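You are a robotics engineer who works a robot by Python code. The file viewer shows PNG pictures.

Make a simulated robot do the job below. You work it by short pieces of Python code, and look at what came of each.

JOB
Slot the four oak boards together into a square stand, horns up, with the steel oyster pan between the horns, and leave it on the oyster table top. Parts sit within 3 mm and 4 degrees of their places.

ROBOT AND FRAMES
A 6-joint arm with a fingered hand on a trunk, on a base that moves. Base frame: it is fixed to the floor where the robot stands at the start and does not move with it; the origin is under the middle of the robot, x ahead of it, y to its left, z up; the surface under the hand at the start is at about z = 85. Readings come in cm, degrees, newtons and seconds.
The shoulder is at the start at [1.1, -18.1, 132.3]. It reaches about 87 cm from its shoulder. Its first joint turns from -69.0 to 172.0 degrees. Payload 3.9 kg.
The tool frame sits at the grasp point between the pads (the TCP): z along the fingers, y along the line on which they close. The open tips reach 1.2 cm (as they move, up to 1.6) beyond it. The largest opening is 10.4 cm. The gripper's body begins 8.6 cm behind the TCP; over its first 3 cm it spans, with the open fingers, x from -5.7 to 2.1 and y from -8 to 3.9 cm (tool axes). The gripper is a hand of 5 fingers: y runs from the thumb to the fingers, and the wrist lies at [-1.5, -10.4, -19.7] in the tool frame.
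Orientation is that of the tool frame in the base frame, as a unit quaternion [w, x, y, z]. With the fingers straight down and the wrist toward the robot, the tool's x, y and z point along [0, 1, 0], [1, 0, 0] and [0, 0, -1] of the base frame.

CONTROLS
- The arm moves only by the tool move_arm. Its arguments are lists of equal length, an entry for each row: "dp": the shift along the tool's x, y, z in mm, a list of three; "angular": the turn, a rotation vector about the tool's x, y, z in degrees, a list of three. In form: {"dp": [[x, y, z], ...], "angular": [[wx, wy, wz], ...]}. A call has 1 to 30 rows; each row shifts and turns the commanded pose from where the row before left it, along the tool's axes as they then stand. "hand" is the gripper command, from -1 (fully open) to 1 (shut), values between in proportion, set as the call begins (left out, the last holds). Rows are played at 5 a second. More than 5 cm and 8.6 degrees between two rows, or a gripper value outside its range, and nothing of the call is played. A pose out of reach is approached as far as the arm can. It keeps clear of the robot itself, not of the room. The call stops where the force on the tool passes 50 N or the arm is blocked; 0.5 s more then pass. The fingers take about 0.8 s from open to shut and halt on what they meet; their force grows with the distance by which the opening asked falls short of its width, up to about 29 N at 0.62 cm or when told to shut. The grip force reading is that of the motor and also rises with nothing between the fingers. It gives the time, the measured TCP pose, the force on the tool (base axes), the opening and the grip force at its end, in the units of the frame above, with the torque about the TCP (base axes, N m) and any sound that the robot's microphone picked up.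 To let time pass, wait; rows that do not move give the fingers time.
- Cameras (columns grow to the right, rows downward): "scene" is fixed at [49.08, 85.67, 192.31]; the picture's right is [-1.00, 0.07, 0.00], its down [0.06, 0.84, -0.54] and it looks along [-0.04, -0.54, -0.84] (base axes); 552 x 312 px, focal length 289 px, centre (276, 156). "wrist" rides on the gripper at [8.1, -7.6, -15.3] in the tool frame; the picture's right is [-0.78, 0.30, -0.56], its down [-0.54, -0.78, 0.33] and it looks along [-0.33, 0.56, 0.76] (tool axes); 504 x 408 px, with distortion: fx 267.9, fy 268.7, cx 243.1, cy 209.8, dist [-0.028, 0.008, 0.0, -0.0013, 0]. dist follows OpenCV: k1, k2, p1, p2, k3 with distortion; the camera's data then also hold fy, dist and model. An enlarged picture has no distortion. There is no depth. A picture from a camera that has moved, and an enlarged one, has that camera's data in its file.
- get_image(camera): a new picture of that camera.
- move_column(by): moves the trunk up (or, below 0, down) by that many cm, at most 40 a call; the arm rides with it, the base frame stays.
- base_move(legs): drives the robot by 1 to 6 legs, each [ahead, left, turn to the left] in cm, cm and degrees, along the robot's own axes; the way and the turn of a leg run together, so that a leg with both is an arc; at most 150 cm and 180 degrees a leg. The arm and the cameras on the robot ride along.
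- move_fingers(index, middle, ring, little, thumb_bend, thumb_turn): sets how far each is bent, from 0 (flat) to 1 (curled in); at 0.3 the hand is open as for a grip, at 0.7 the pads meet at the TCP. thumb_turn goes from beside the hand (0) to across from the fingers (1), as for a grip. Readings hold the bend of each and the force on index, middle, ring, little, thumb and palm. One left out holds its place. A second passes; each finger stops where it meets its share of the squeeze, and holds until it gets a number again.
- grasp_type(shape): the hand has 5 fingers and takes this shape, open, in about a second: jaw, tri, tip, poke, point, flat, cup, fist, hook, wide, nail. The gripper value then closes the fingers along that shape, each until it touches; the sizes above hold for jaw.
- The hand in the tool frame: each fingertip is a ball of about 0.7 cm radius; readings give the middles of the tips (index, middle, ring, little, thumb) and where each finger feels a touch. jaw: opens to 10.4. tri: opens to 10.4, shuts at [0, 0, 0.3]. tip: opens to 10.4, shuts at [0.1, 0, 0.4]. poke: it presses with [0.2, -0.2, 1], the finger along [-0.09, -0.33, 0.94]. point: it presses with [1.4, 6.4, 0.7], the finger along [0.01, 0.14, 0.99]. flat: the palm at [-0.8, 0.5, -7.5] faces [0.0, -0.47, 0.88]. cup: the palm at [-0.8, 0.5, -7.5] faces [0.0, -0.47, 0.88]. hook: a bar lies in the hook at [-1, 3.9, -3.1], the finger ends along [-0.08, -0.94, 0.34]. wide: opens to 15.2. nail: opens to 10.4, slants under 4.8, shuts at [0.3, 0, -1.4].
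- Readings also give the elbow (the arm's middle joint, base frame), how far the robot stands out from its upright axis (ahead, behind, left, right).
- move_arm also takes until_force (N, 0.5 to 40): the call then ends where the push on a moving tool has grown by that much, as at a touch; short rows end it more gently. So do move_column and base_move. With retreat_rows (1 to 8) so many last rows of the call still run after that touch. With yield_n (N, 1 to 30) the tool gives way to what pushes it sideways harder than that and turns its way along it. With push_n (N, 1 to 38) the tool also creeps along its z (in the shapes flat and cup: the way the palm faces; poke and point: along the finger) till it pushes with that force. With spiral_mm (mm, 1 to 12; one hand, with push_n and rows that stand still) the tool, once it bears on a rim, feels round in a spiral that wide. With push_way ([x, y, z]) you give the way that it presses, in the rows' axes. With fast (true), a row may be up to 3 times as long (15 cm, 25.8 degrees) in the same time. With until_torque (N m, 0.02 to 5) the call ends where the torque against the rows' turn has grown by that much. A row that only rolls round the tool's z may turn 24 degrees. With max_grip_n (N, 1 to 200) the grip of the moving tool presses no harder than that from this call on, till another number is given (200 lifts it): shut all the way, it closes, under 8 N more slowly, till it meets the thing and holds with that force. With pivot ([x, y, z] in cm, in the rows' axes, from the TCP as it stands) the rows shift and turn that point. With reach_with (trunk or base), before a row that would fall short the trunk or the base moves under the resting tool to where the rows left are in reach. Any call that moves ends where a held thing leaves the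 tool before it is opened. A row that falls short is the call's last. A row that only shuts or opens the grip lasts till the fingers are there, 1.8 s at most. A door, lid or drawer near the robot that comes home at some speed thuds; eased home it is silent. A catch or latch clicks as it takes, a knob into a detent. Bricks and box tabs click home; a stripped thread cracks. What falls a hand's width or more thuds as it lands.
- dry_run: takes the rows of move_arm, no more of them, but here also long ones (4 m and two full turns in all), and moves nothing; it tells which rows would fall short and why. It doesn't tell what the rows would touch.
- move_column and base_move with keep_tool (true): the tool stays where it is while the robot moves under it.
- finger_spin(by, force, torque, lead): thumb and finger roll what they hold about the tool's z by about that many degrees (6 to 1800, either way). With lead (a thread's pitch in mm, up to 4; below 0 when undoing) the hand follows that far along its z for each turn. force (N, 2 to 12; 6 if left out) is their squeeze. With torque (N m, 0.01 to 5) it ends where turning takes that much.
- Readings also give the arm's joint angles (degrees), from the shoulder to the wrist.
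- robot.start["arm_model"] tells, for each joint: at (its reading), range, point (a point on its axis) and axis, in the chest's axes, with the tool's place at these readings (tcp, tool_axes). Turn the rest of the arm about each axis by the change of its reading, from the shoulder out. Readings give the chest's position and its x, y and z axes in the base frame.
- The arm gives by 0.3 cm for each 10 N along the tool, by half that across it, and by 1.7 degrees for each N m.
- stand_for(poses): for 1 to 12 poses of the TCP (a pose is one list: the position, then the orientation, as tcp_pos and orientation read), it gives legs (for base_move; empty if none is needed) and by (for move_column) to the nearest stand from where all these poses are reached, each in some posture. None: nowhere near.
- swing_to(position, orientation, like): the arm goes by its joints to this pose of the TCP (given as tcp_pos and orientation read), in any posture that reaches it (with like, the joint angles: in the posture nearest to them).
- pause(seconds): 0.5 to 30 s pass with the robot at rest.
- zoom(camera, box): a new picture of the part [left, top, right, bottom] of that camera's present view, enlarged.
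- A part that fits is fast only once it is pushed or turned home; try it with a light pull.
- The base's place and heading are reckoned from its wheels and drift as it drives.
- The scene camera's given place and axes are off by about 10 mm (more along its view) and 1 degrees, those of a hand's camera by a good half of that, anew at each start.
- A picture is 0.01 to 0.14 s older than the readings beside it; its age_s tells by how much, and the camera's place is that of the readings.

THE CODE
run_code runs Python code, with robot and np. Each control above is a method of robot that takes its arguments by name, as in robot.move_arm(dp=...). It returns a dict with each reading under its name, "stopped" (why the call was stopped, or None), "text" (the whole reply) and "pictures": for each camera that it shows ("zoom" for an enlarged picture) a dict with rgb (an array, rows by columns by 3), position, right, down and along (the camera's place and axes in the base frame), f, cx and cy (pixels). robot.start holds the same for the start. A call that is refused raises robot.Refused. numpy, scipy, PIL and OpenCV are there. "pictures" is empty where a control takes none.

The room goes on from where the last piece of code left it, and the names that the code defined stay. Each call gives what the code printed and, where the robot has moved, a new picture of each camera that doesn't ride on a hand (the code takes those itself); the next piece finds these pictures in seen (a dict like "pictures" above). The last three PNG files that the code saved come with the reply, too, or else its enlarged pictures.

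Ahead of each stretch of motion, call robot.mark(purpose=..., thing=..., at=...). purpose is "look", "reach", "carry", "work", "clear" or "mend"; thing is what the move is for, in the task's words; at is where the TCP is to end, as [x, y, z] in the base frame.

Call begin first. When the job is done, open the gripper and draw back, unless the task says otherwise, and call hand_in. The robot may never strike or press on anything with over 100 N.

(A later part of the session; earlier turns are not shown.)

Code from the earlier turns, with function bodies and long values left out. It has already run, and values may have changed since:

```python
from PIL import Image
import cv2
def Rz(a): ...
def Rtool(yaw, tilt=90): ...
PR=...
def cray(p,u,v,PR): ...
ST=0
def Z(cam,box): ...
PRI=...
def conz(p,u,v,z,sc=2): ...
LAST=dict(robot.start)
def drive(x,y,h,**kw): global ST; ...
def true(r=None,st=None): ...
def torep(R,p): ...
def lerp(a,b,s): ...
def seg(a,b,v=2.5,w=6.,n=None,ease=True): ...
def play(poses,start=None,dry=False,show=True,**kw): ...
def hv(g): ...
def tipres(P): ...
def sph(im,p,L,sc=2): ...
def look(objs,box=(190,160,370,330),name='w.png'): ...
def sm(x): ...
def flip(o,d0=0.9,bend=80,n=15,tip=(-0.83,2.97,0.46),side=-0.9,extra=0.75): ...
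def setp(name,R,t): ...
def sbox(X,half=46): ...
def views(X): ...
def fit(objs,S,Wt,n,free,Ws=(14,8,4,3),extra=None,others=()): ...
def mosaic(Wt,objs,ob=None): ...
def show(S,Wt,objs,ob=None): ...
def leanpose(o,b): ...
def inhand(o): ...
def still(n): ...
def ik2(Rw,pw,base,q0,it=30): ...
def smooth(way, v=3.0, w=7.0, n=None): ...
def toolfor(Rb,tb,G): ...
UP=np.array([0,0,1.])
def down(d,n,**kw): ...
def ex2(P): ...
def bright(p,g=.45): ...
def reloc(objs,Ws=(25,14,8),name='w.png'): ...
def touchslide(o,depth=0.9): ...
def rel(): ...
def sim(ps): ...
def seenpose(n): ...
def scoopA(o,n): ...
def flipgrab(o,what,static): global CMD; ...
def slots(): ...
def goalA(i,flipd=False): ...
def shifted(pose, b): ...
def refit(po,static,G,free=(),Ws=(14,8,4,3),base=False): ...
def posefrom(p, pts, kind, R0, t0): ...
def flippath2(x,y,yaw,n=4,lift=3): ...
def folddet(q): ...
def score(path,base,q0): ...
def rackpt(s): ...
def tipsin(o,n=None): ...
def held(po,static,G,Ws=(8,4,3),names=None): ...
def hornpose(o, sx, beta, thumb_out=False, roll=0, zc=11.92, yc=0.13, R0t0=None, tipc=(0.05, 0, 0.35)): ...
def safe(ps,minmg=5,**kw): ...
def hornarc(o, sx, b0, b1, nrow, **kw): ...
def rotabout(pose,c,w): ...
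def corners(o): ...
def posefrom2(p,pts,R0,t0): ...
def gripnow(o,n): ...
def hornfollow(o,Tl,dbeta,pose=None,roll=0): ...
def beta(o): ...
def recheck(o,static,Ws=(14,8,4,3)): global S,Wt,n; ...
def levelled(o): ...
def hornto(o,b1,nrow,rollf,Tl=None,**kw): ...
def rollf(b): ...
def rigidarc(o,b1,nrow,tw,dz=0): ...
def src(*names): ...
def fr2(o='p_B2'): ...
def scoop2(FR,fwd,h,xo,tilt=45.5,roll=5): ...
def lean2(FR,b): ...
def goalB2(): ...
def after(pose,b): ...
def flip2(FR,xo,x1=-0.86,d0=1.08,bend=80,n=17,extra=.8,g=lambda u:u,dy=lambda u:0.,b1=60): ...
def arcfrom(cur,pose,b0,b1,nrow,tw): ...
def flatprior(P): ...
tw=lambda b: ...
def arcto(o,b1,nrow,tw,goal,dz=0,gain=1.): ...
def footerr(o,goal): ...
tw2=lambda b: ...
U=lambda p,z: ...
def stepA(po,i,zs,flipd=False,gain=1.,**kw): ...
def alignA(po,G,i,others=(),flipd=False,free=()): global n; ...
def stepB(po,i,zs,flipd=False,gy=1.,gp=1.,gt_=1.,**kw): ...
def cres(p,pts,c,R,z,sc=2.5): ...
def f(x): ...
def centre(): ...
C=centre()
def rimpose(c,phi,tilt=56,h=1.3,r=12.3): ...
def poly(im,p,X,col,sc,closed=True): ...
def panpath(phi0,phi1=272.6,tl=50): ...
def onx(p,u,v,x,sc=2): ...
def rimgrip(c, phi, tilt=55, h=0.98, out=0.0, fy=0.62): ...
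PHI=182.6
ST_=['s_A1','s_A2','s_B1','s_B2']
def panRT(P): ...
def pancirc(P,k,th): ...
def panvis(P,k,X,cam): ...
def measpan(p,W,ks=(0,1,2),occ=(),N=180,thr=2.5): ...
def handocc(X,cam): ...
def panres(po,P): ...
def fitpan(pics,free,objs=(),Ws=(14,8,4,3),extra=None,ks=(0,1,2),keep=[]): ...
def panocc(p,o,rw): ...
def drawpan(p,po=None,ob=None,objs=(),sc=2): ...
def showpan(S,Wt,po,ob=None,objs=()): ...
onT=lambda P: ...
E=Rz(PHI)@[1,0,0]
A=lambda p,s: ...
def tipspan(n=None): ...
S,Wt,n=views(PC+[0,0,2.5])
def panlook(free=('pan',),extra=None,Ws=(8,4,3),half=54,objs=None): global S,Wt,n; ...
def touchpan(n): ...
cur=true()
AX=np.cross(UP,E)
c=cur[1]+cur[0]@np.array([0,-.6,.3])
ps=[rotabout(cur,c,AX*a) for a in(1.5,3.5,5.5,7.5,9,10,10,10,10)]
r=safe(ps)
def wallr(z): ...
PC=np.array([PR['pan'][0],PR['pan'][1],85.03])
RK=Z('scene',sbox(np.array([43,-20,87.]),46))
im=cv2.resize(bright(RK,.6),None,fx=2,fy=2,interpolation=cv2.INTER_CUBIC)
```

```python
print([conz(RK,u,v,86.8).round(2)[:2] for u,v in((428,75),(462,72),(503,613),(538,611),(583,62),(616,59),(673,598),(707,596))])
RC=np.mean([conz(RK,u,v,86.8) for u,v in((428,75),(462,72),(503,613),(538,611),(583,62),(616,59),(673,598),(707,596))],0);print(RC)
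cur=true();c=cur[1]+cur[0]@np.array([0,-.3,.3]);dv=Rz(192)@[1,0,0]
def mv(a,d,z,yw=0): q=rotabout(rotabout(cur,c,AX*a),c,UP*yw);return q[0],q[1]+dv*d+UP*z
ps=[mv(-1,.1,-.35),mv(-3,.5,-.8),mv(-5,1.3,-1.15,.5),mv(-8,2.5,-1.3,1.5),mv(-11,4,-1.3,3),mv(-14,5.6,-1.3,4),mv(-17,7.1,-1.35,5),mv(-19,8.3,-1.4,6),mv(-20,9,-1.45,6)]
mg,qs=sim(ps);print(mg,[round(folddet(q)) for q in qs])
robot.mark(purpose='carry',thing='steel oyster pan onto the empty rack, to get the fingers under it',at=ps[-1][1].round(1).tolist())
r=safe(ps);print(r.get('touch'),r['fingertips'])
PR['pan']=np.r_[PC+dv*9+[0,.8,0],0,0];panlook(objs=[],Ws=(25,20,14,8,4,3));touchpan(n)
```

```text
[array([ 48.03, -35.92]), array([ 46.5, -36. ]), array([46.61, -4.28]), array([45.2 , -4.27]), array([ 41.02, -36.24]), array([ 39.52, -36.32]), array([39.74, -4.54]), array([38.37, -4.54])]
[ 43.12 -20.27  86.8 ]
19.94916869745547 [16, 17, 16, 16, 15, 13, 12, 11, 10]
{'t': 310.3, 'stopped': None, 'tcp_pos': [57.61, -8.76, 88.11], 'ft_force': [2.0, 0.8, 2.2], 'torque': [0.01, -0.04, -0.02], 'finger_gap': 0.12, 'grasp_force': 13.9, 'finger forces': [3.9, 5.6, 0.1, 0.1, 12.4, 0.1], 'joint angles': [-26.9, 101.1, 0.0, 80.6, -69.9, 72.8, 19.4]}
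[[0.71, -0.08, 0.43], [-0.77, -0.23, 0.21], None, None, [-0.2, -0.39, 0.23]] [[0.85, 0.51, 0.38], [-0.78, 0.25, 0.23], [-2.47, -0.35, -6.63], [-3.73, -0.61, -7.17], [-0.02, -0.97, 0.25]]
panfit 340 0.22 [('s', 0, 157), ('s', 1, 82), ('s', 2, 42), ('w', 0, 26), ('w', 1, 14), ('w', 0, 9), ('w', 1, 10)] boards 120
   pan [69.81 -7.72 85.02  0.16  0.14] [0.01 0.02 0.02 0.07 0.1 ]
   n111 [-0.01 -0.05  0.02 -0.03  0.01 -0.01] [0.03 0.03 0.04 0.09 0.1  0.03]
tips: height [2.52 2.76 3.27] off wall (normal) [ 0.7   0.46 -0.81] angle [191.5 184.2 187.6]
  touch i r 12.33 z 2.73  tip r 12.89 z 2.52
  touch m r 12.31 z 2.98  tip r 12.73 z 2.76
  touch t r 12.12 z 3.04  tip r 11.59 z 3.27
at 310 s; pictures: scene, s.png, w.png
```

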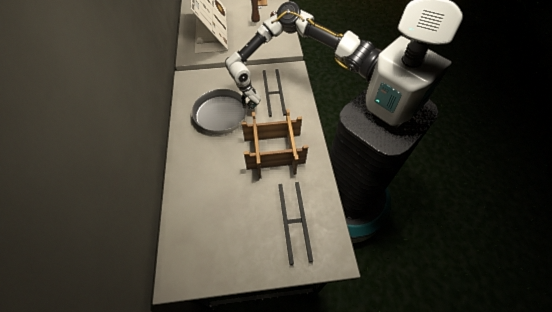

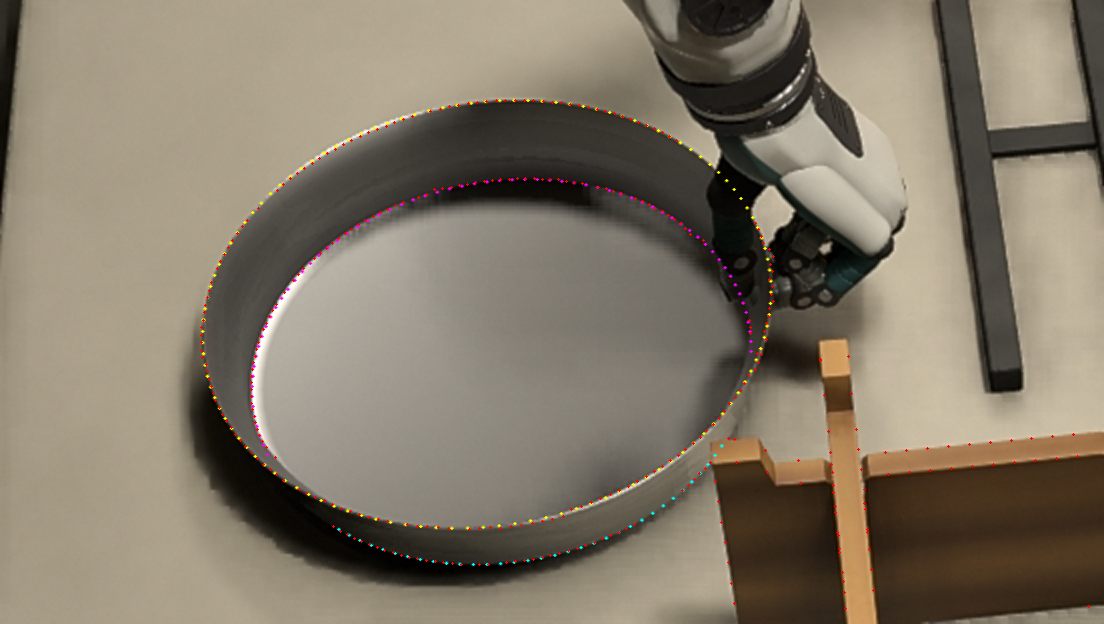

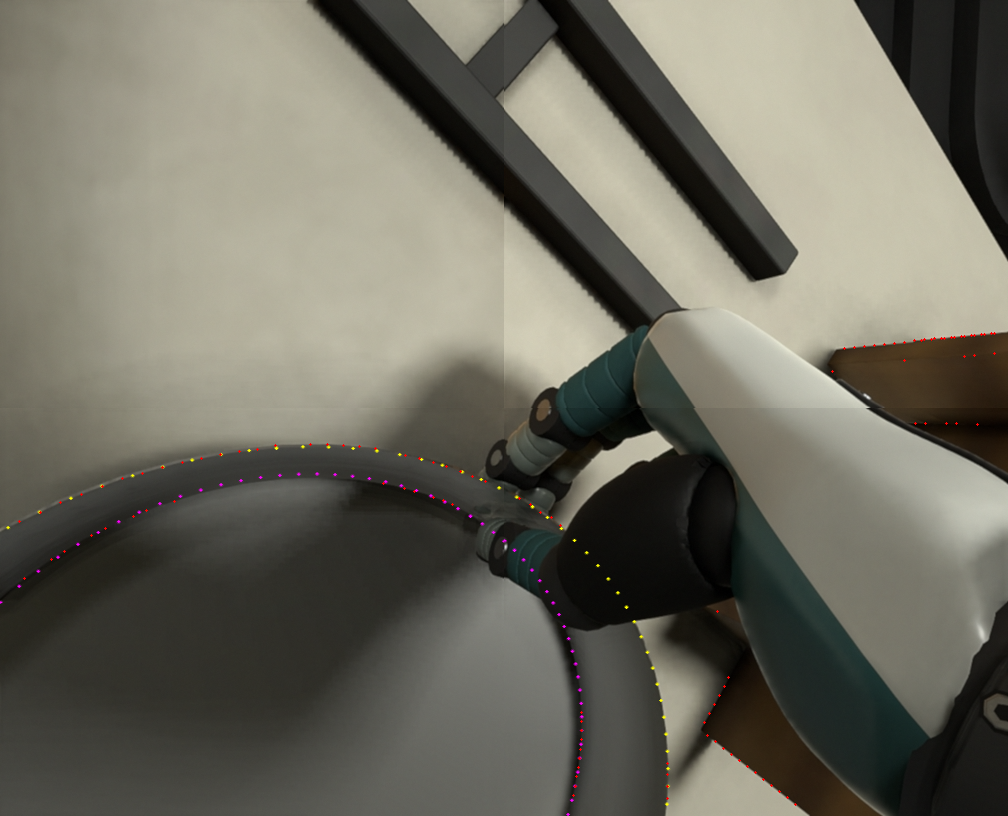

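```python
PC=np.r_[PR['pan'][:2],85.03];dd=RC-PC;PHI2=np.degrees(np.arctan2(dd[1],dd[0]))%360;print(PHI2,np.linalg.norm(dd[:2]))
def pinchpose(c,phi,tilt,r,z):
    R=Rtool(phi,tilt);return R,c+Rz(phi)@[r,0,z]-R@np.array([0,-.25,.33])
PH=203.
ps=[pinchpose(PC,ph,tl,rr+.2,z) for ph,tl,rr,z in((188.5,65.5,12.2,3.0),(190,67,12.17,2.95),(193,70,12.1,2.7),(196.5,74,12.03,2.35),(200,78,11.98,1.95),(202,81,11.95,1.65),(PH,82,11.95,1.5))]
ps[-1]=pinchpose(PC,PH,82,12.0,1.5)
cur=seenpose(n);print(ps[0][1]-cur[1]);mg,qs=sim(ps);print(mg,qs[-1],[round(folddet(q)) for q in qs])
robot.mark(purpose='reach',thing='steel oyster pan: pinch its wall lower down',at=ps[-1][1].round(1).tolist())
r=safe([cur]+ps,start=cur,hand=hv(1.4));print(r.get('touch'),r['fingertips'])
panlook(objs=[],Ws=(8,4,3),extra=onT)
```

```text
205.169843334658 29.491518255691606
[-0.17 -0.19  0.1 ]
10.831596884674106 [-55.17 118.97   0.    61.19 -43.61  79.2  -12.64] [9, 11, 14, 17, 20, 22, 23]
{'t': 312.9, 'stopped': None, 'tcp_pos': [58.62, -11.8, 86.57], 'ft_force': [-0.7, 0.4, -0.9], 'torque': [0.01, 0.0, 0.0], 'finger_gap': 1.51, 'grasp_force': 0.1, 'finger forces': [0.0, 0.0, 0.1, 0.0, 0.1, 0.1], 'joint angles': [-55.1, 118.8, 0.0, 60.9, -44.0, 79.6, -13.0]}
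None [[0.81, 1.4, 0.43], [-0.77, 1.4, 0.42], [-2.56, -0.72, -5.59], [-3.6, -0.79, -6.18], [0.04, -1.53, 0.33]]
panfit 294 0.27 [('s', 0, 125), ('s', 1, 72), ('s', 2, 40), ('w', 0, 15), ('w', 1, 28), ('w', 0, 8), ('w', 1, 6)] boards 80
   pan [69.82 -7.71 85.03  0.    0.  ] [0.01 0.02 0.01 0.02 0.02]
   n112 [-0.07 -0.07  0.08  0.01  0.01 -0.  ] [0.04 0.03 0.04 0.1  0.1  0.06]
tips: height [1.01 1.02 1.5 ] off wall (normal) [ 1.71  1.73 -1.08] angle [205.9 199.4 202.6]
at 313 s; pictures: scene, s.png, w.png
```

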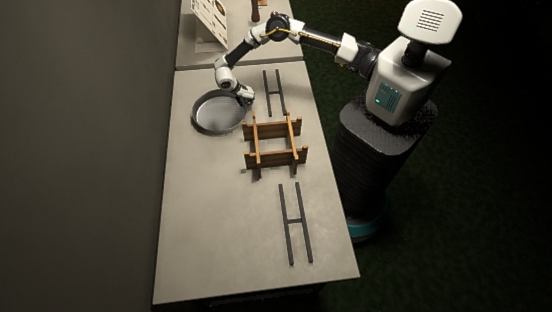

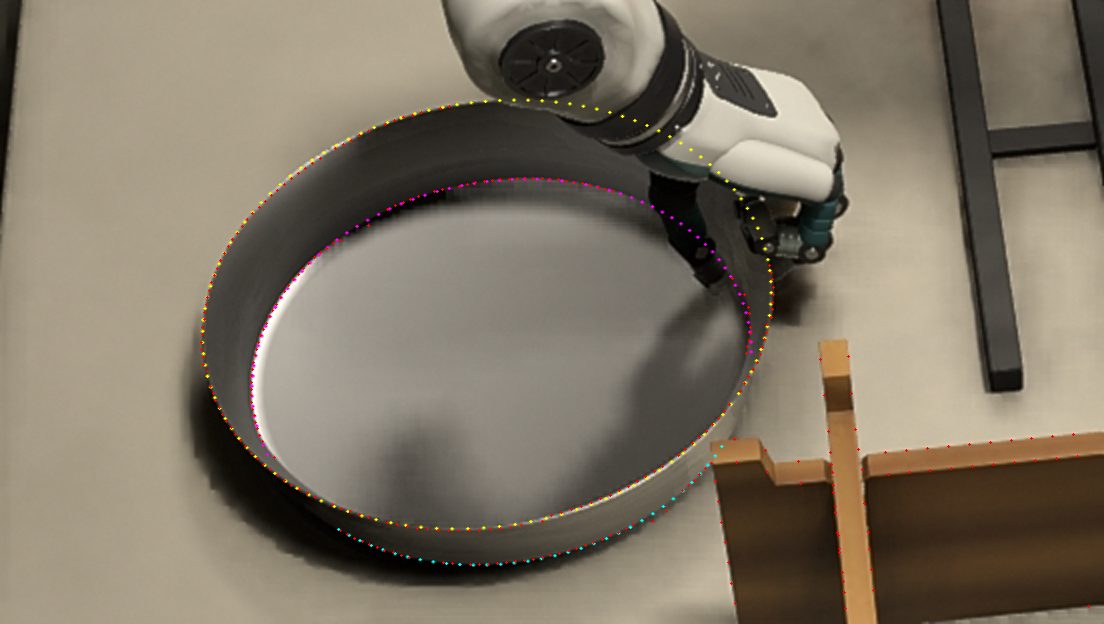

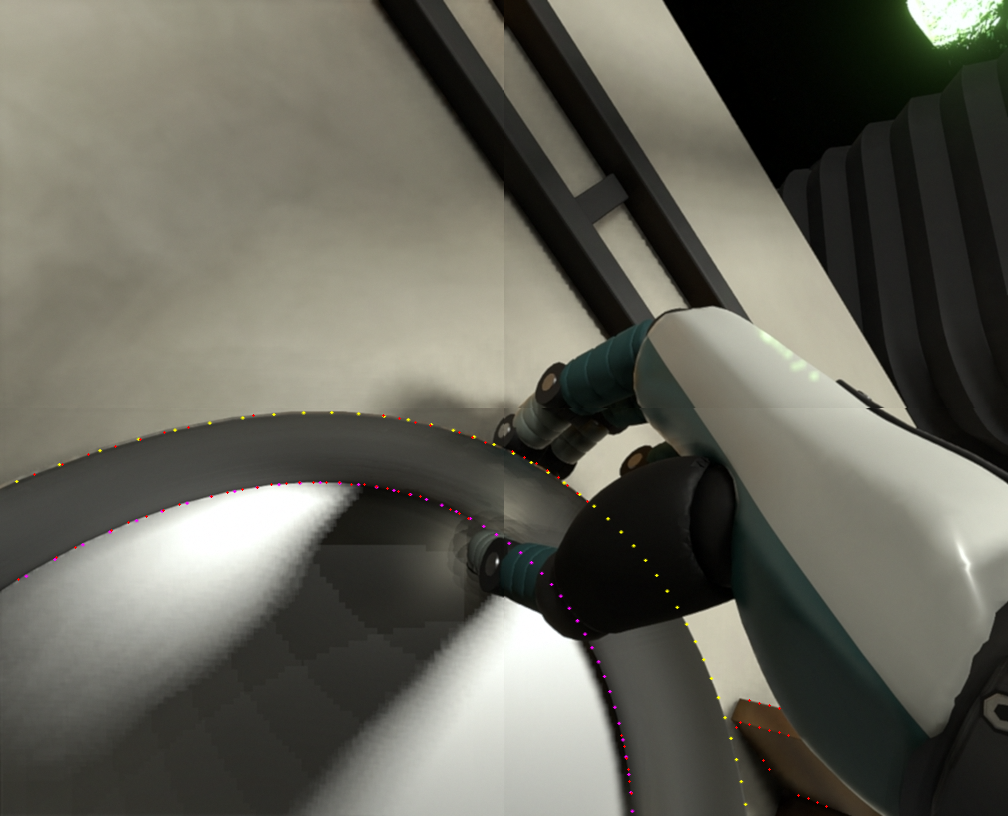

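```python
o_,d_=cray(Wt[1],450,15,PR);print('lamp ray',o_,d_,[ (o_+d_*(z-o_[2])/d_[2]).round(0) for z in(0,30)])
E=Rz(PH)@[1,0,0];AX=np.cross(UP,E)
cur=true();r=play([(cur[0],cur[1]-E*.15+UP*.12)]*4,hand=1,max_grip_n=14);print(r.get('touch'),r['fingertips'])
assert r['finger forces'][4]>7
cur=true();piv=PC-E*11.8
robot.mark(purpose='carry',thing='steel oyster pan onto the empty rack, to get the fingers under it',at=(RC+E*12+UP*1.6).round(1).tolist())
ps=[]
for u in (.08,.25,.45,.65,.85,1,1):
    q=rotabout(cur,piv,-AX*8.7*u);ps.append((q[0],q[1]+E*2.5*u*u))
print(ps[-1][1]-cur[1]);r=safe(ps);print(r.get('touch'),r['fingertips'])
w=-AX*8.7;P=rotabout((np.eye(3),PC),piv,w);PR['pan']=np.r_[P[1]+E*2.5,w[:2]];panlook(objs=[],Ws=(14,8,4,3));touchpan(n)
```

```text
lamp ray [ 67.15 -17.95 102.67] [-0.99  0.   -0.14] [array([-681.,  -15.,    0.]), array([-462.,  -16.,   30.])]
{'t': 314.9, 'stopped': None, 'tcp_pos': [58.81, -11.82, 86.75], 'ft_force': [0.7, -0.1, -0.7], 'torque': [-0.02, 0.05, 0.02], 'finger_gap': 0.15, 'grasp_force': 13.8, 'finger forces': [4.8, 5.3, 0.0, 0.0, 11.0, 0.0], 'joint angles': [-55.0, 118.9, 0.0, 60.9, -44.0, 79.6, -13.0]}
[[0.78, -0.09, 0.34], [-0.91, -0.2, 0.43], None, None, [0.07, -0.47, 0.27]] [[0.79, 0.35, 0.29], [-1.02, 0.26, 0.27], [-2.5, -0.65, -6.34], [-3.56, -0.69, -6.85], [0.09, -1.0, 0.24]]
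[-1.81 -0.77  3.61]
{'t': 316.4, 'stopped': None, 'tcp_pos': [56.97, -12.54, 90.59], 'ft_force': [-0.1, 1.4, -3.1], 'torque': [-0.03, 0.0, 0.01], 'finger_gap': 0.15, 'grasp_force': 13.7, 'finger forces': [4.9, 5.5, 0.1, 0.0, 11.5, 0.0], 'joint angles': [-53.0, 120.1, 0.0, 58.7, -45.9, 91.8, -13.6]}
[[0.75, -0.08, 0.36], [-0.88, -0.22, 0.43], None, None, [-0.03, -0.51, 0.21]] [[0.79, 0.35, 0.29], [-1.02, 0.26, 0.27], [-2.52, -0.5, -6.56], [-3.68, -0.62, -7.08], [0.09, -1.0, 0.24]]
panfit 294 0.24 [('s', 0, 124), ('s', 1, 72), ('s', 2, 48), ('w', 0, 13), ('w', 1, 25), ('w', 0, 6), ('w', 1, 6)] boards 83
   pan [67.51 -8.67 86.83 -2.96  9.13] [0.01 0.03 0.03 0.09 0.11]
   n113 [ 0.04 -0.05 -0.03 -0.01 -0.07  0.04] [0.04 0.04 0.04 0.08 0.1  0.08]
tips: height [1.4  1.4  1.64] off wall (normal) [ 0.38  0.34 -0.92] angle [206.3 198.  203. ]
  touch i r 12.01 z 1.39  tip r 12.44 z 1.40
  touch m r 11.89 z 1.32  tip r 12.40 z 1.40
  touch t r 11.59 z 1.59  tip r 11.10 z 1.64
at 316 s; pictures: scene, s.png, w.png
```

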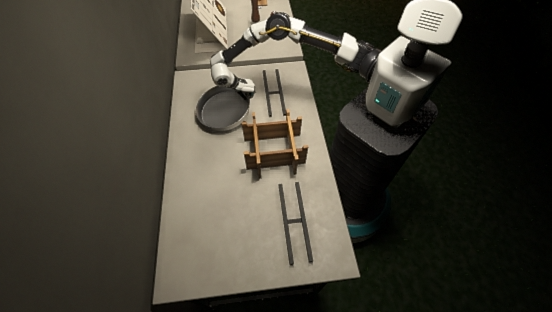

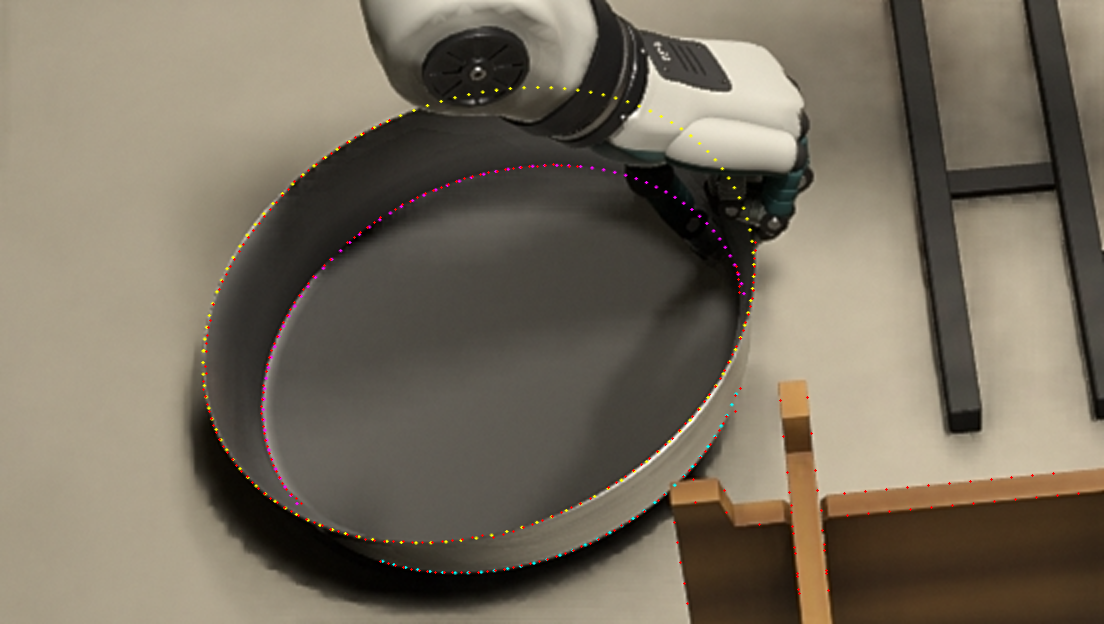

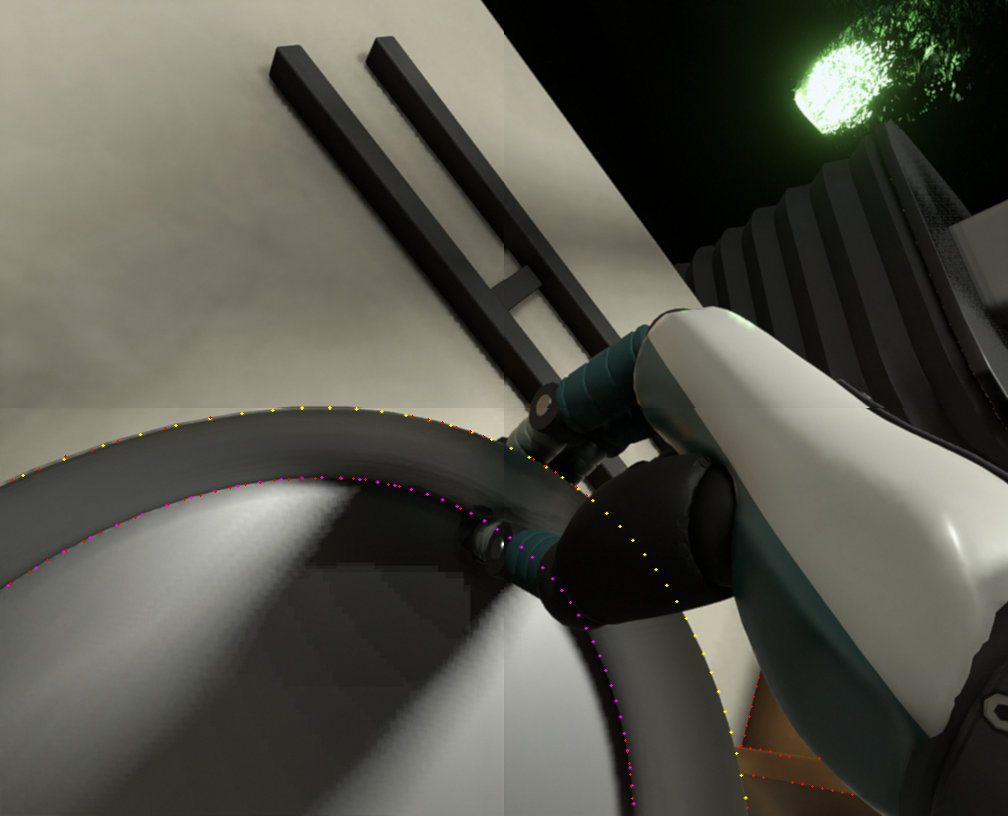

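```python
def cornerpose(c,phi,tilt,r=11.7,z=-.6,fy=.5):
    R=Rtool(phi,tilt);return R,c+Rz(phi)@[r,0,z]-R@np.array([0,fy,.35])
RC[2]=86.8
pa=[U(cornerpose(RC,182.6,60),3),cornerpose(RC,182.6,45),U(cornerpose(RC,182.6,35),3),U(cornerpose(RC,182.6,28),8),U(cornerpose(RC,182.6,28),14),U(cornerpose(RC,182.6,45),14),U(cornerpose(RC,182.6,45),9),U(cornerpose(RC,182.6,55),16)]
pp=pinchpose(RC,203,82,11.8,1.5)
rp=[torep(*p) for p in [pp]+pa];res=[]
for h in (15,22,30,40):
  rs=[]
  for bx in(-22,-27,-32,-37,-42):
    for by in (-15,-8,-2,4,10,16,22):
        mg,qs=score(rp,(bx,by,h,-12),[-35,120,0,70,-40,50,20]);rs.append((round(mg,1),bx,by,h,qs[0].round().tolist(),qs[2].round().tolist(),qs[5].round().tolist(),[round(folddet(q)) for q in qs]))
  rs.sort(key=lambda x:-x[0])
  for x in rs[:4]: print(x)
```

```text
(np.float64(0.8), -22, 4, 15, [-61.0, 146.0, 0.0, 66.0, -32.0, 74.0, -20.0], [-47.0, 135.0, 0.0, 98.0, -60.0, 27.0, 29.0], [-16.0, 123.0, 0.0, 114.0, -90.0, 41.0, 50.0], [36, 28, 21, 15, 10, 9, 18, 18, 24])
(np.float64(-4.3), -27, 4, 15, [-70.0, 150.0, 0.0, 48.0, -25.0, 82.0, -27.0], [-52.0, 140.0, 0.0, 89.0, -43.0, 28.0, 13.0], [-25.0, 131.0, 0.0, 104.0, -75.0, 32.0, 39.0], [33, 34, 28, 22, 17, 16, 26, 26, 31])
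(np.float64(-6.4), -22, -2, 15, [-61.0, 153.0, 0.0, 69.0, -27.0, 72.0, -16.0], [-50.0, 148.0, 0.0, 101.0, -52.0, 21.0, 32.0], [-24.0, 145.0, 0.0, 116.0, -81.0, 25.0, 61.0], [38, 30, 24, 18, 14, 13, 21, 21, 27])
(np.float64(-6.6), -27, 10, 15, [-72.0, 145.0, 0.0, 42.0, -27.0, 84.0, -33.0], [-50.0, 130.0, 0.0, 85.0, -47.0, 32.0, 7.0], [-17.0, 115.0, 0.0, 100.0, -82.0, 43.0, 30.0], [29, 32, 25, 19, 13, 11, 23, 23, 29])
(np.float64(5.0), -22, -2, 22, [-56.0, 142.0, 0.0, 74.0, -35.0, 72.0, -11.0], [-45.0, 134.0, 0.0, 103.0, -69.0, 28.0, 45.0], [-13.0, 123.0, 0.0, 120.0, -95.0, 45.0, 64.0], [33, 24, 18, 12, 8, 7, 15, 15, 21])
(np.float64(1.5), -27, 4, 22, [-64.0, 140.0, 0.0, 55.0, -31.0, 80.0, -23.0], [-45.0, 126.0, 0.0, 91.0, -60.0, 33.0, 24.0], [-5.0, 103.0, 0.0, 107.0, -97.0, 59.0, 43.0], [32, 28, 20, 13, 6, 4, 17, 17, 24])
(np.float64(1.0), -27, -2, 22, [-65.0, 146.0, 0.0, 58.0, -27.0, 78.0, -19.0], [-49.0, 137.0, 0.0, 93.0, -53.0, 28.0, 29.0], [-21.0, 130.0, 0.0, 109.0, -84.0, 36.0, 55.0], [35, 31, 24, 18, 14, 13, 22, 22, 28])
(np.float64(-5.8), -27, -8, 22, [-66.0, 153.0, 0.0, 59.0, -22.0, 78.0, -15.0], [-52.0, 149.0, 0.0, 94.0, -43.0, 24.0, 30.0], [-28.0, 148.0, 0.0, 109.0, -74.0, 26.0, 61.0], [37, 34, 28, 22, 18, 17, 26, 26, 31])
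(np.float64(10.3), -22, -8, 30, [-53.0, 136.0, 0.0, 80.0, -38.0, 71.0, -3.0], [-42.0, 132.0, 0.0, 107.0, -78.0, 30.0, 60.0], [-11.0, 121.0, 0.0, 124.0, -99.0, 51.0, 76.0], [30, 21, 15, 10, 6, 5, 12, 12, 17])
(np.float64(6.0), -27, -8, 30, [-60.0, 140.0, 0.0, 65.0, -30.0, 76.0, -11.0], [-46.0, 134.0, 0.0, 97.0, -63.0, 29.0, 44.0], [-18.0, 127.0, 0.0, 113.0, -92.0, 43.0, 68.0], [34, 27, 21, 15, 11, 10, 18, 18, 24])
(np.float64(-3.6), -32, -2, 30, [-70.0, 138.0, 0.0, 45.0, -26.0, 85.0, -23.0], [-47.0, 125.0, 0.0, 86.0, -56.0, 35.0, 26.0], [-11.0, 109.0, 0.0, 102.0, -93.0, 54.0, 48.0], [28, 29, 22, 15, 9, 7, 19, 19, 26])
(np.float64(-4.5), -32, -8, 30, [-70.0, 144.0, 0.0, 46.0, -22.0, 85.0, -19.0], [-51.0, 136.0, 0.0, 87.0, -47.0, 30.0, 29.0], [-24.0, 131.0, 0.0, 102.0, -81.0, 37.0, 57.0], [31, 33, 27, 21, 17, 16, 25, 25, 30])
(np.float64(10.5), -27, -15, 40, [-55.0, 133.0, 0.0, 71.0, -34.0, 75.0, -2.0], [-43.0, 128.0, 0.0, 100.0, -73.0, 33.0, 59.0], [-13.0, 121.0, 0.0, 117.0, -97.0, 53.0, 78.0], [30, 22, 17, 12, 8, 7, 14, 14, 19])
(np.float64(7.9), -22, -15, 40, [-48.0, 128.0, 0.0, 84.0, -42.0, 71.0, 7.0], [-40.0, 128.0, 0.0, 110.0, -85.0, 34.0, 74.0], [-9.0, 119.0, 0.0, 127.0, -102.0, 58.0, 87.0], [25, 17, 12, 8, 5, 4, 9, 9, 13])
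(np.float64(1.5), -32, -15, 40, [-65.0, 137.0, 0.0, 55.0, -25.0, 82.0, -11.0], [-47.0, 130.0, 0.0, 90.0, -58.0, 33.0, 44.0], [-19.0, 124.0, 0.0, 106.0, -90.0, 47.0, 69.0], [31, 28, 23, 17, 13, 12, 20, 20, 25])
(np.float64(-12.2), -37, -8, 40, [-78.0, 133.0, 0.0, 29.0, -19.0, 93.0, -25.0], [-47.0, 120.0, 0.0, 79.0, -55.0, 39.0, 27.0], [-1.0, 98.0, 0.0, 97.0, -102.0, 67.0, 48.0], [17, 27, 21, 14, 6, 2, 18, 18, 24])
at 316 s; pictures: none, as the robot has not moved
```

```python
rp=[torep(*p) for p in pa]
for h in (22,30,40):
  rs=[]
  for bx in(-26,-29,-32,-35,-38,-42):
    for by in (-18,-14,-10,-6,-2,2,6):
        mg,qs=score(rp,(bx,by,h,-12),[-35,120,0,90,-50,50,20]);m2=[round(score([torep(*pinchpose(RC,203,tl,11.8,1.5))],(bx,by,h,-12),[-55,130,0,60,-30,70,-10])[0]) for tl in(82,72,62)]
        rs.append((round(mg,1),bx,by,h,m2,qs[1].round().tolist(),qs[4].round().tolist(),[round(folddet(q)) for q in qs]))
  rs.sort(key=lambda x:-x[0])
  for x in rs[:5]: print(x)
```

```text
(np.float64(12.6), -26, 2, 22, [3, 12, 19], [-45.0, 129.0, 0.0, 94.0, -62.0, 31.0, 29.0], [-10.0, 111.0, 0.0, 110.0, -94.0, 52.0, 49.0], [27, 20, 14, 8, 6, 17, 17, 24])
(np.float64(10.7), -32, 6, 22, [-15, -1, 8], [-52.0, 129.0, 0.0, 79.0, -44.0, 34.0, 8.0], [-18.0, 115.0, 0.0, 95.0, -81.0, 44.0, 32.0], [32, 26, 20, 14, 12, 24, 24, 29])
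(np.float64(10.5), -29, 2, 22, [-3, 6, 13], [-49.0, 132.0, 0.0, 88.0, -51.0, 31.0, 20.0], [-18.0, 120.0, 0.0, 104.0, -85.0, 42.0, 44.0], [31, 25, 18, 13, 12, 22, 22, 28])
(np.float64(9.2), -29, 6, 22, [-4, 6, 14], [-47.0, 125.0, 0.0, 86.0, -55.0, 34.0, 17.0], [-6.0, 103.0, 0.0, 102.0, -95.0, 57.0, 37.0], [29, 22, 15, 7, 5, 19, 19, 26])
(np.float64(7.4), -26, -2, 22, [2, 7, 13], [-48.0, 137.0, 0.0, 95.0, -56.0, 27.0, 32.0], [-20.0, 129.0, 0.0, 111.0, -87.0, 38.0, 57.0], [30, 23, 17, 13, 12, 20, 20, 26])
(np.float64(14.7), -32, -2, 30, [-4, 7, 15], [-47.0, 125.0, 0.0, 86.0, -56.0, 35.0, 26.0], [-11.0, 109.0, 0.0, 102.0, -93.0, 54.0, 48.0], [29, 22, 15, 9, 7, 19, 19, 26])
(np.float64(13.5), -29, -6, 30, [3, 11, 19], [-47.0, 131.0, 0.0, 93.0, -60.0, 31.0, 37.0], [-16.0, 121.0, 0.0, 109.0, -92.0, 47.0, 60.0], [28, 22, 16, 11, 10, 19, 19, 25])
(np.float64(11.5), -26, -6, 30, [8, 16, 23], [-43.0, 129.0, 0.0, 99.0, -70.0, 32.0, 46.0], [-10.0, 115.0, 0.0, 116.0, -98.0, 54.0, 65.0], [24, 18, 12, 7, 6, 14, 14, 21])
(np.float64(10.9), -32, -6, 30, [-4, 6, 13], [-50.0, 133.0, 0.0, 87.0, -50.0, 32.0, 28.0], [-21.0, 125.0, 0.0, 103.0, -85.0, 41.0, 55.0], [31, 26, 20, 15, 14, 23, 23, 29])
(np.float64(10.8), -35, -2, 30, [-16, -1, 9], [-51.0, 129.0, 0.0, 79.0, -45.0, 35.0, 17.0], [-19.0, 117.0, 0.0, 95.0, -83.0, 45.0, 43.0], [31, 26, 20, 14, 13, 24, 24, 29])
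(np.float64(17.2), -32, -14, 40, [2, 12, 20], [-46.0, 128.0, 0.0, 90.0, -61.0, 34.0, 44.0], [-16.0, 120.0, 0.0, 107.0, -92.0, 50.0, 68.0], [27, 22, 16, 11, 10, 18, 19, 24])
(np.float64(14.1), -35, -14, 40, [-6, 6, 14], [-50.0, 130.0, 0.0, 83.0, -51.0, 34.0, 35.0], [-21.0, 123.0, 0.0, 100.0, -86.0, 46.0, 62.0], [30, 25, 20, 15, 14, 22, 22, 28])
(np.float64(13.9), -29, -14, 40, [8, 17, 25], [-43.0, 127.0, 0.0, 96.0, -69.0, 34.0, 53.0], [-12.0, 117.0, 0.0, 113.0, -98.0, 55.0, 73.0], [24, 18, 13, 8, 7, 15, 15, 20])
(np.float64(11.3), -38, -10, 40, [-20, -1, 11], [-50.0, 125.0, 0.0, 77.0, -48.0, 37.0, 25.0], [-16.0, 113.0, 0.0, 94.0, -89.0, 51.0, 51.0], [29, 25, 19, 13, 11, 22, 22, 27])
(np.float64(10.7), -35, -10, 40, [-4, 8, 18], [-46.0, 122.0, 0.0, 84.0, -59.0, 38.0, 34.0], [-7.0, 105.0, 0.0, 101.0, -98.0, 61.0, 55.0], [27, 21, 14, 8, 5, 17, 17, 24])
at 316 s; pictures: none, as the robot has not moved
```

```python
x,y,h=LAST['robot x, y, heading'];d=(RC-PR['pan'][:3])[:2];d=d*(1-2.6/np.linalg.norm(d));print(d)
t0_=true()[1].copy();r=drive(x+d[0],y+d[1],h,until_force=8);print(r.get('touch'),r['fingertips'])
PR['pan'][:3]+=np.r_[(true()[1]-t0_)[:2],.3]
X=PR['pan'][:3];S,Wt,n=views(X+[0,0,2.5]);S=[Z('scene',sbox(X+[0,0,3],56))]
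po,ob=fitpan(S,['pan'],Ws=(25,20,14,8,4,3))
k='b%d'%ST;PRI[k]=(PR[k].copy(),np.array([1.5,1.5,1.5]))
po,ob=fitpan(S+Wt,['pan',k,n],objs=ST_,Ws=(14,8,4,3));showpan(S[0],Wt,po,ob,objs=[]);tipspan(n);touchpan(n)
```

```text
[-22.04 -10.48]
{'t': 321.7, 'stopped': None, 'tcp_pos': [35.04, -23.07, 90.57], 'ft_force': [2.7, -0.7, -1.1], 'torque': [0.0, 0.02, -0.01], 'finger_gap': 0.0, 'grasp_force': 14.1, 'finger forces': [3.7, 6.8, 0.0, 0.0, 12.5, 0.0], 'joint angles': [-53.0, 120.1, 0.0, 58.6, -45.9, 91.9, -13.6]}
base [-24.95, -0.62, 40.3]
[[0.9, -0.08, 0.33], [-0.77, -0.29, 0.39], None, None, [0.06, -0.47, 0.2]] [[0.79, 0.35, 0.29], [-0.78, 0.17, 0.44], [-2.52, -0.5, -6.56], [-3.68, -0.62, -7.08], [0.09, -1.0, 0.24]]
panfit 247 0.21 [('s', 0, 129), ('s', 1, 62), ('s', 2, 56)] boards 0
   pan [ 45.57 -18.76  87.36  -0.04   8.82] [0.02 0.16 0.16 0.13 0.15]
panfit 296 0.23 [('s', 0, 122), ('s', 1, 62), ('s', 2, 56), ('w', 0, 11), ('w', 1, 32), ('w', 0, 7), ('w', 1, 6)] boards 11
   pan [ 45.58 -19.    87.11  -0.21   8.62] [0.02 0.08 0.08 0.1  0.13]
   b16 [ 0.11 -0.31 -0.98] [0.71 0.11 1.22]
   n114 [ 0.    0.    0.03  0.03  0.01 -0.  ] [0.08 0.08 0.07 0.12 0.12 0.12]
tips: height [1.48 1.27 1.67] off wall (normal) [ 0.46  0.34 -0.82] angle [203.8 196.6 200.3]
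  touch i r 12.10 z 1.50  tip r 12.53 z 1.48
  touch m r 11.95 z 1.38  tip r 12.40 z 1.27
  touch t r 11.74 z 1.64  tip r 11.21 z 1.67
at 322 s; pictures: scene, s.png, w.png
```

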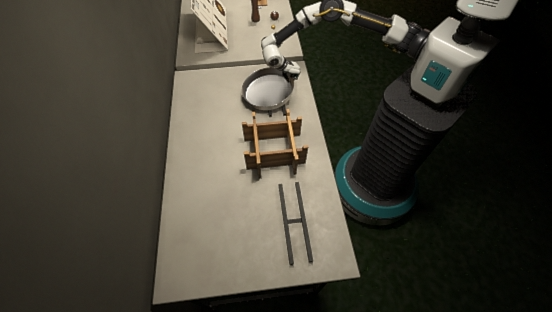

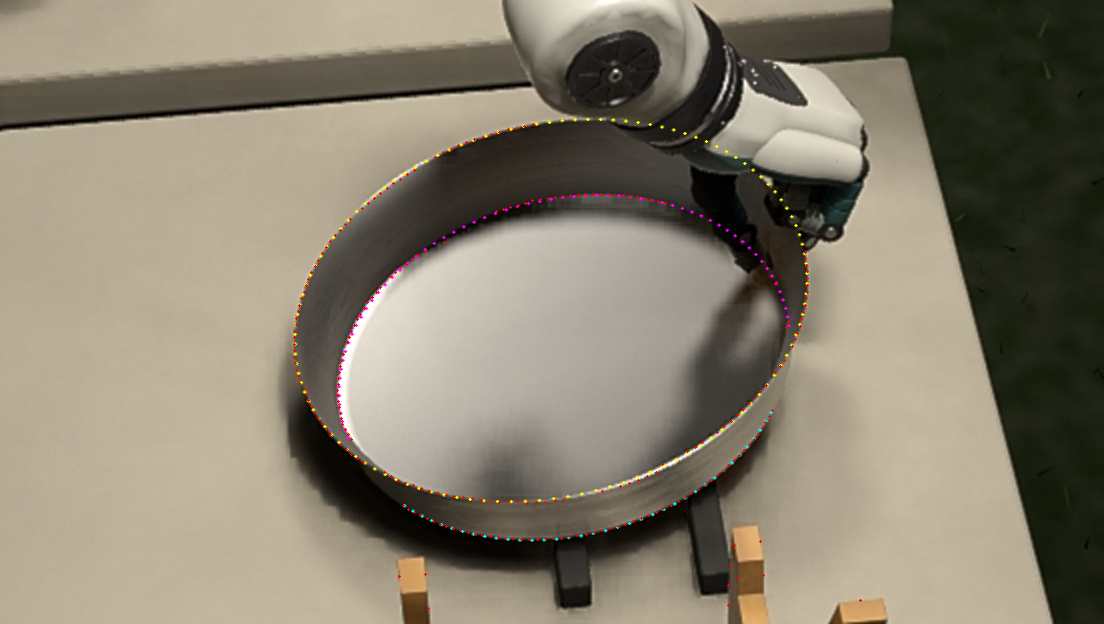

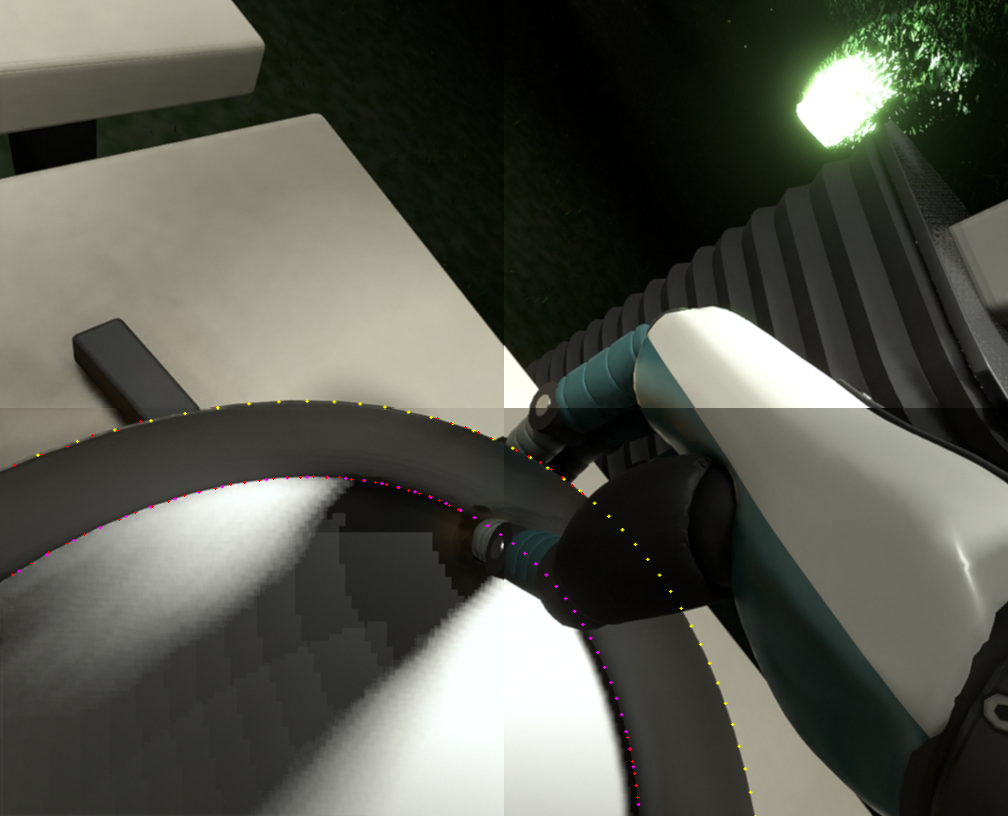

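```python
cur=true();c=cur[1]+cur[0]@np.array([0,-.3,.3]);dv=Rz(195)@[1,0,0];AX=np.cross(UP,Rz(200)@[1,0,0])
dz=(86.8+1.55)-c[2];print(dz)
ps=[mv(a,d,z*dz) for a,d,z in((1,.3,.02),(3.5,.9,.15),(6.5,1.6,.37),(9.5,2.1,.6),(12.5,2.45,.8),(14.5,2.6,.93),(16,2.65,1.0))]
r=safe(ps);print(r.get('touch'),r['fingertips'])
PR['pan']=np.r_[PR['pan'][:2]+dv[:2]*2.5,86.8,0,0];panlook(objs=[],Ws=(14,8,4,3));touchpan(n)
```

```text
-1.916201723109026
Traceback (most recent call last):
  File "code180", line 4, in <module>
    r=safe(ps);print(r.get('touch'),r['fingertips'])
  File "code68", line 7, in safe
    assert t.startswith('every row') and mg>minmg,(t,mg,np.array(qs).round(0))
           ^^^^^^^^^^^^^^^^^^^^^^^^^^^^^^^^^^^^^^
AssertionError: ('every row is in reach\nfingertips at the last pose, as now bent (base frame): [[32.5, -24.8, 88.2], [32.1, -23.2, 88.1], [30.3, -22.0, 95.0], [29.8, -20.9, 95.5], [33.4, -23.5, 88.6]]', np.float64(-14.042468119550115), array([[-51., 118.,   0.,  61., -48.,  91., -12.],
       [-46., 115.,   0.,  65., -52.,  89.,  -9.],
       [-40., 111.,   0.,  70., -58.,  87.,  -5.],
       [-34., 106.,   0.,  73., -65.,  87.,  -2.],
       [-26.,  99.,   0.,  77., -74.,  89.,   2.],
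       [-13.,  89.,   0.,  78., -86.,  97.,   4.],
       [-17.,  92.,   0.,  79., -83.,  93.,   5.]]))
at 322 s; pictures: scene
```

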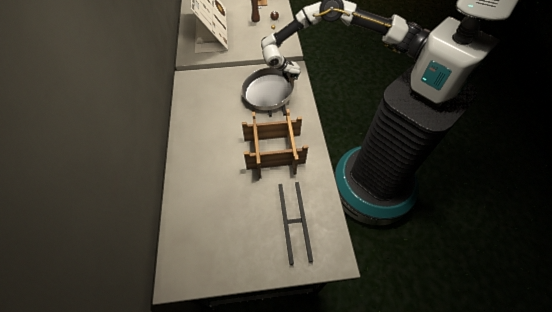

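```python
for amax in(10,9,8,7):
    ps=[mv(a*amax/16,d,z*dz) for a,d,z in((1,.3,.02),(3.5,.9,.15),(6.5,1.6,.37),(9.5,2.1,.6),(12.5,2.45,.8),(14.5,2.6,.93),(16,2.65,1.0))]
    mg,qs=sim(ps);print(amax,mg,[round(folddet(q)) for q in qs])
    if min(folddet(q) for q in qs)>10.5: break
r=safe(ps);print(r.get('touch'),r['fingertips'])
PR['pan']=np.r_[PR['pan'][:2]+dv[:2]*2.5,86.8,0,0];panlook(objs=[],Ws=(14,8,4,3));touchpan(n)
cur=true()
for B in[(-30,-13,40),(-30.5,-14,40),(-31,-14,40),(-32,-14,40)]:
    print(B,score([torep(*cur)],(*B,-12),LAST['joint angles']))
```

```text
10 14.712943672902055 [22, 21, 19, 16, 14, 12, 11]
{'t': 323.5, 'stopped': None, 'tcp_pos': [32.45, -23.87, 88.61], 'ft_force': [1.5, 0.2, -0.6], 'torque': [-0.05, 0.01, 0.01], 'finger_gap': 0.07, 'grasp_force': 14.1, 'finger forces': [4.8, 6.1, 0.1, 0.1, 12.3, 0.0], 'joint angles': [-33.1, 104.6, 0.0, 74.4, -66.8, 86.6, -0.8]}
[[0.9, -0.15, 0.38], [-0.96, -0.32, 0.4], None, None, [-0.13, -0.5, 0.23]] [[0.79, 0.35, 0.29], [-1.03, 0.21, 0.38], [-2.52, -0.5, -6.56], [-3.68, -0.62, -7.08], [0.09, -1.0, 0.24]]
panfit 295 0.19 [('s', 0, 146), ('s', 1, 47), ('s', 2, 54), ('w', 0, 3), ('w', 0, 8), ('w', 1, 31), ('w', 0, 5), ('w', 1, 1)] boards 7
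   pan [ 43.41 -19.82  86.78   0.15  -0.16] [0.01 0.06 0.06 0.09 0.12]
   n115 [ 0.13  0.04 -0.02  0.04 -0.08 -0.04] [0.05 0.06 0.06 0.11 0.11 0.12]
tips: height [1.52 1.42 1.76] off wall (normal) [ 0.28  0.25 -0.99] angle [203.5 195.  199.9]
  touch i r 11.84 z 1.50  tip r 12.35 z 1.52
  touch m r 11.78 z 1.49  tip r 12.31 z 1.42
  touch t r 11.54 z 1.69  tip r 11.04 z 1.76
(-30, -13, 40) (np.float64(7.08967724692923), [array([-58.9 , 133.24,   0.  ,  63.07, -31.48,  77.46,  -6.87])])
(-30.5, -14, 40) (np.float64(5.491291636296751), [array([-60.49, 134.99,   0.  ,  61.2 , -29.28,  78.02,  -7.43])])
(-31, -14, 40) (np.float64(4.490274644585873), [array([-61.49, 135.39,   0.  ,  59.46, -28.41,  78.73,  -8.31])])
(-32, -14, 40) (np.float64(2.3642992999628087), [array([-63.6 , 136.16,   0.  ,  55.8 , -26.64,  80.26, -10.07])])
at 323 s; pictures: scene, s.png, w.png
```

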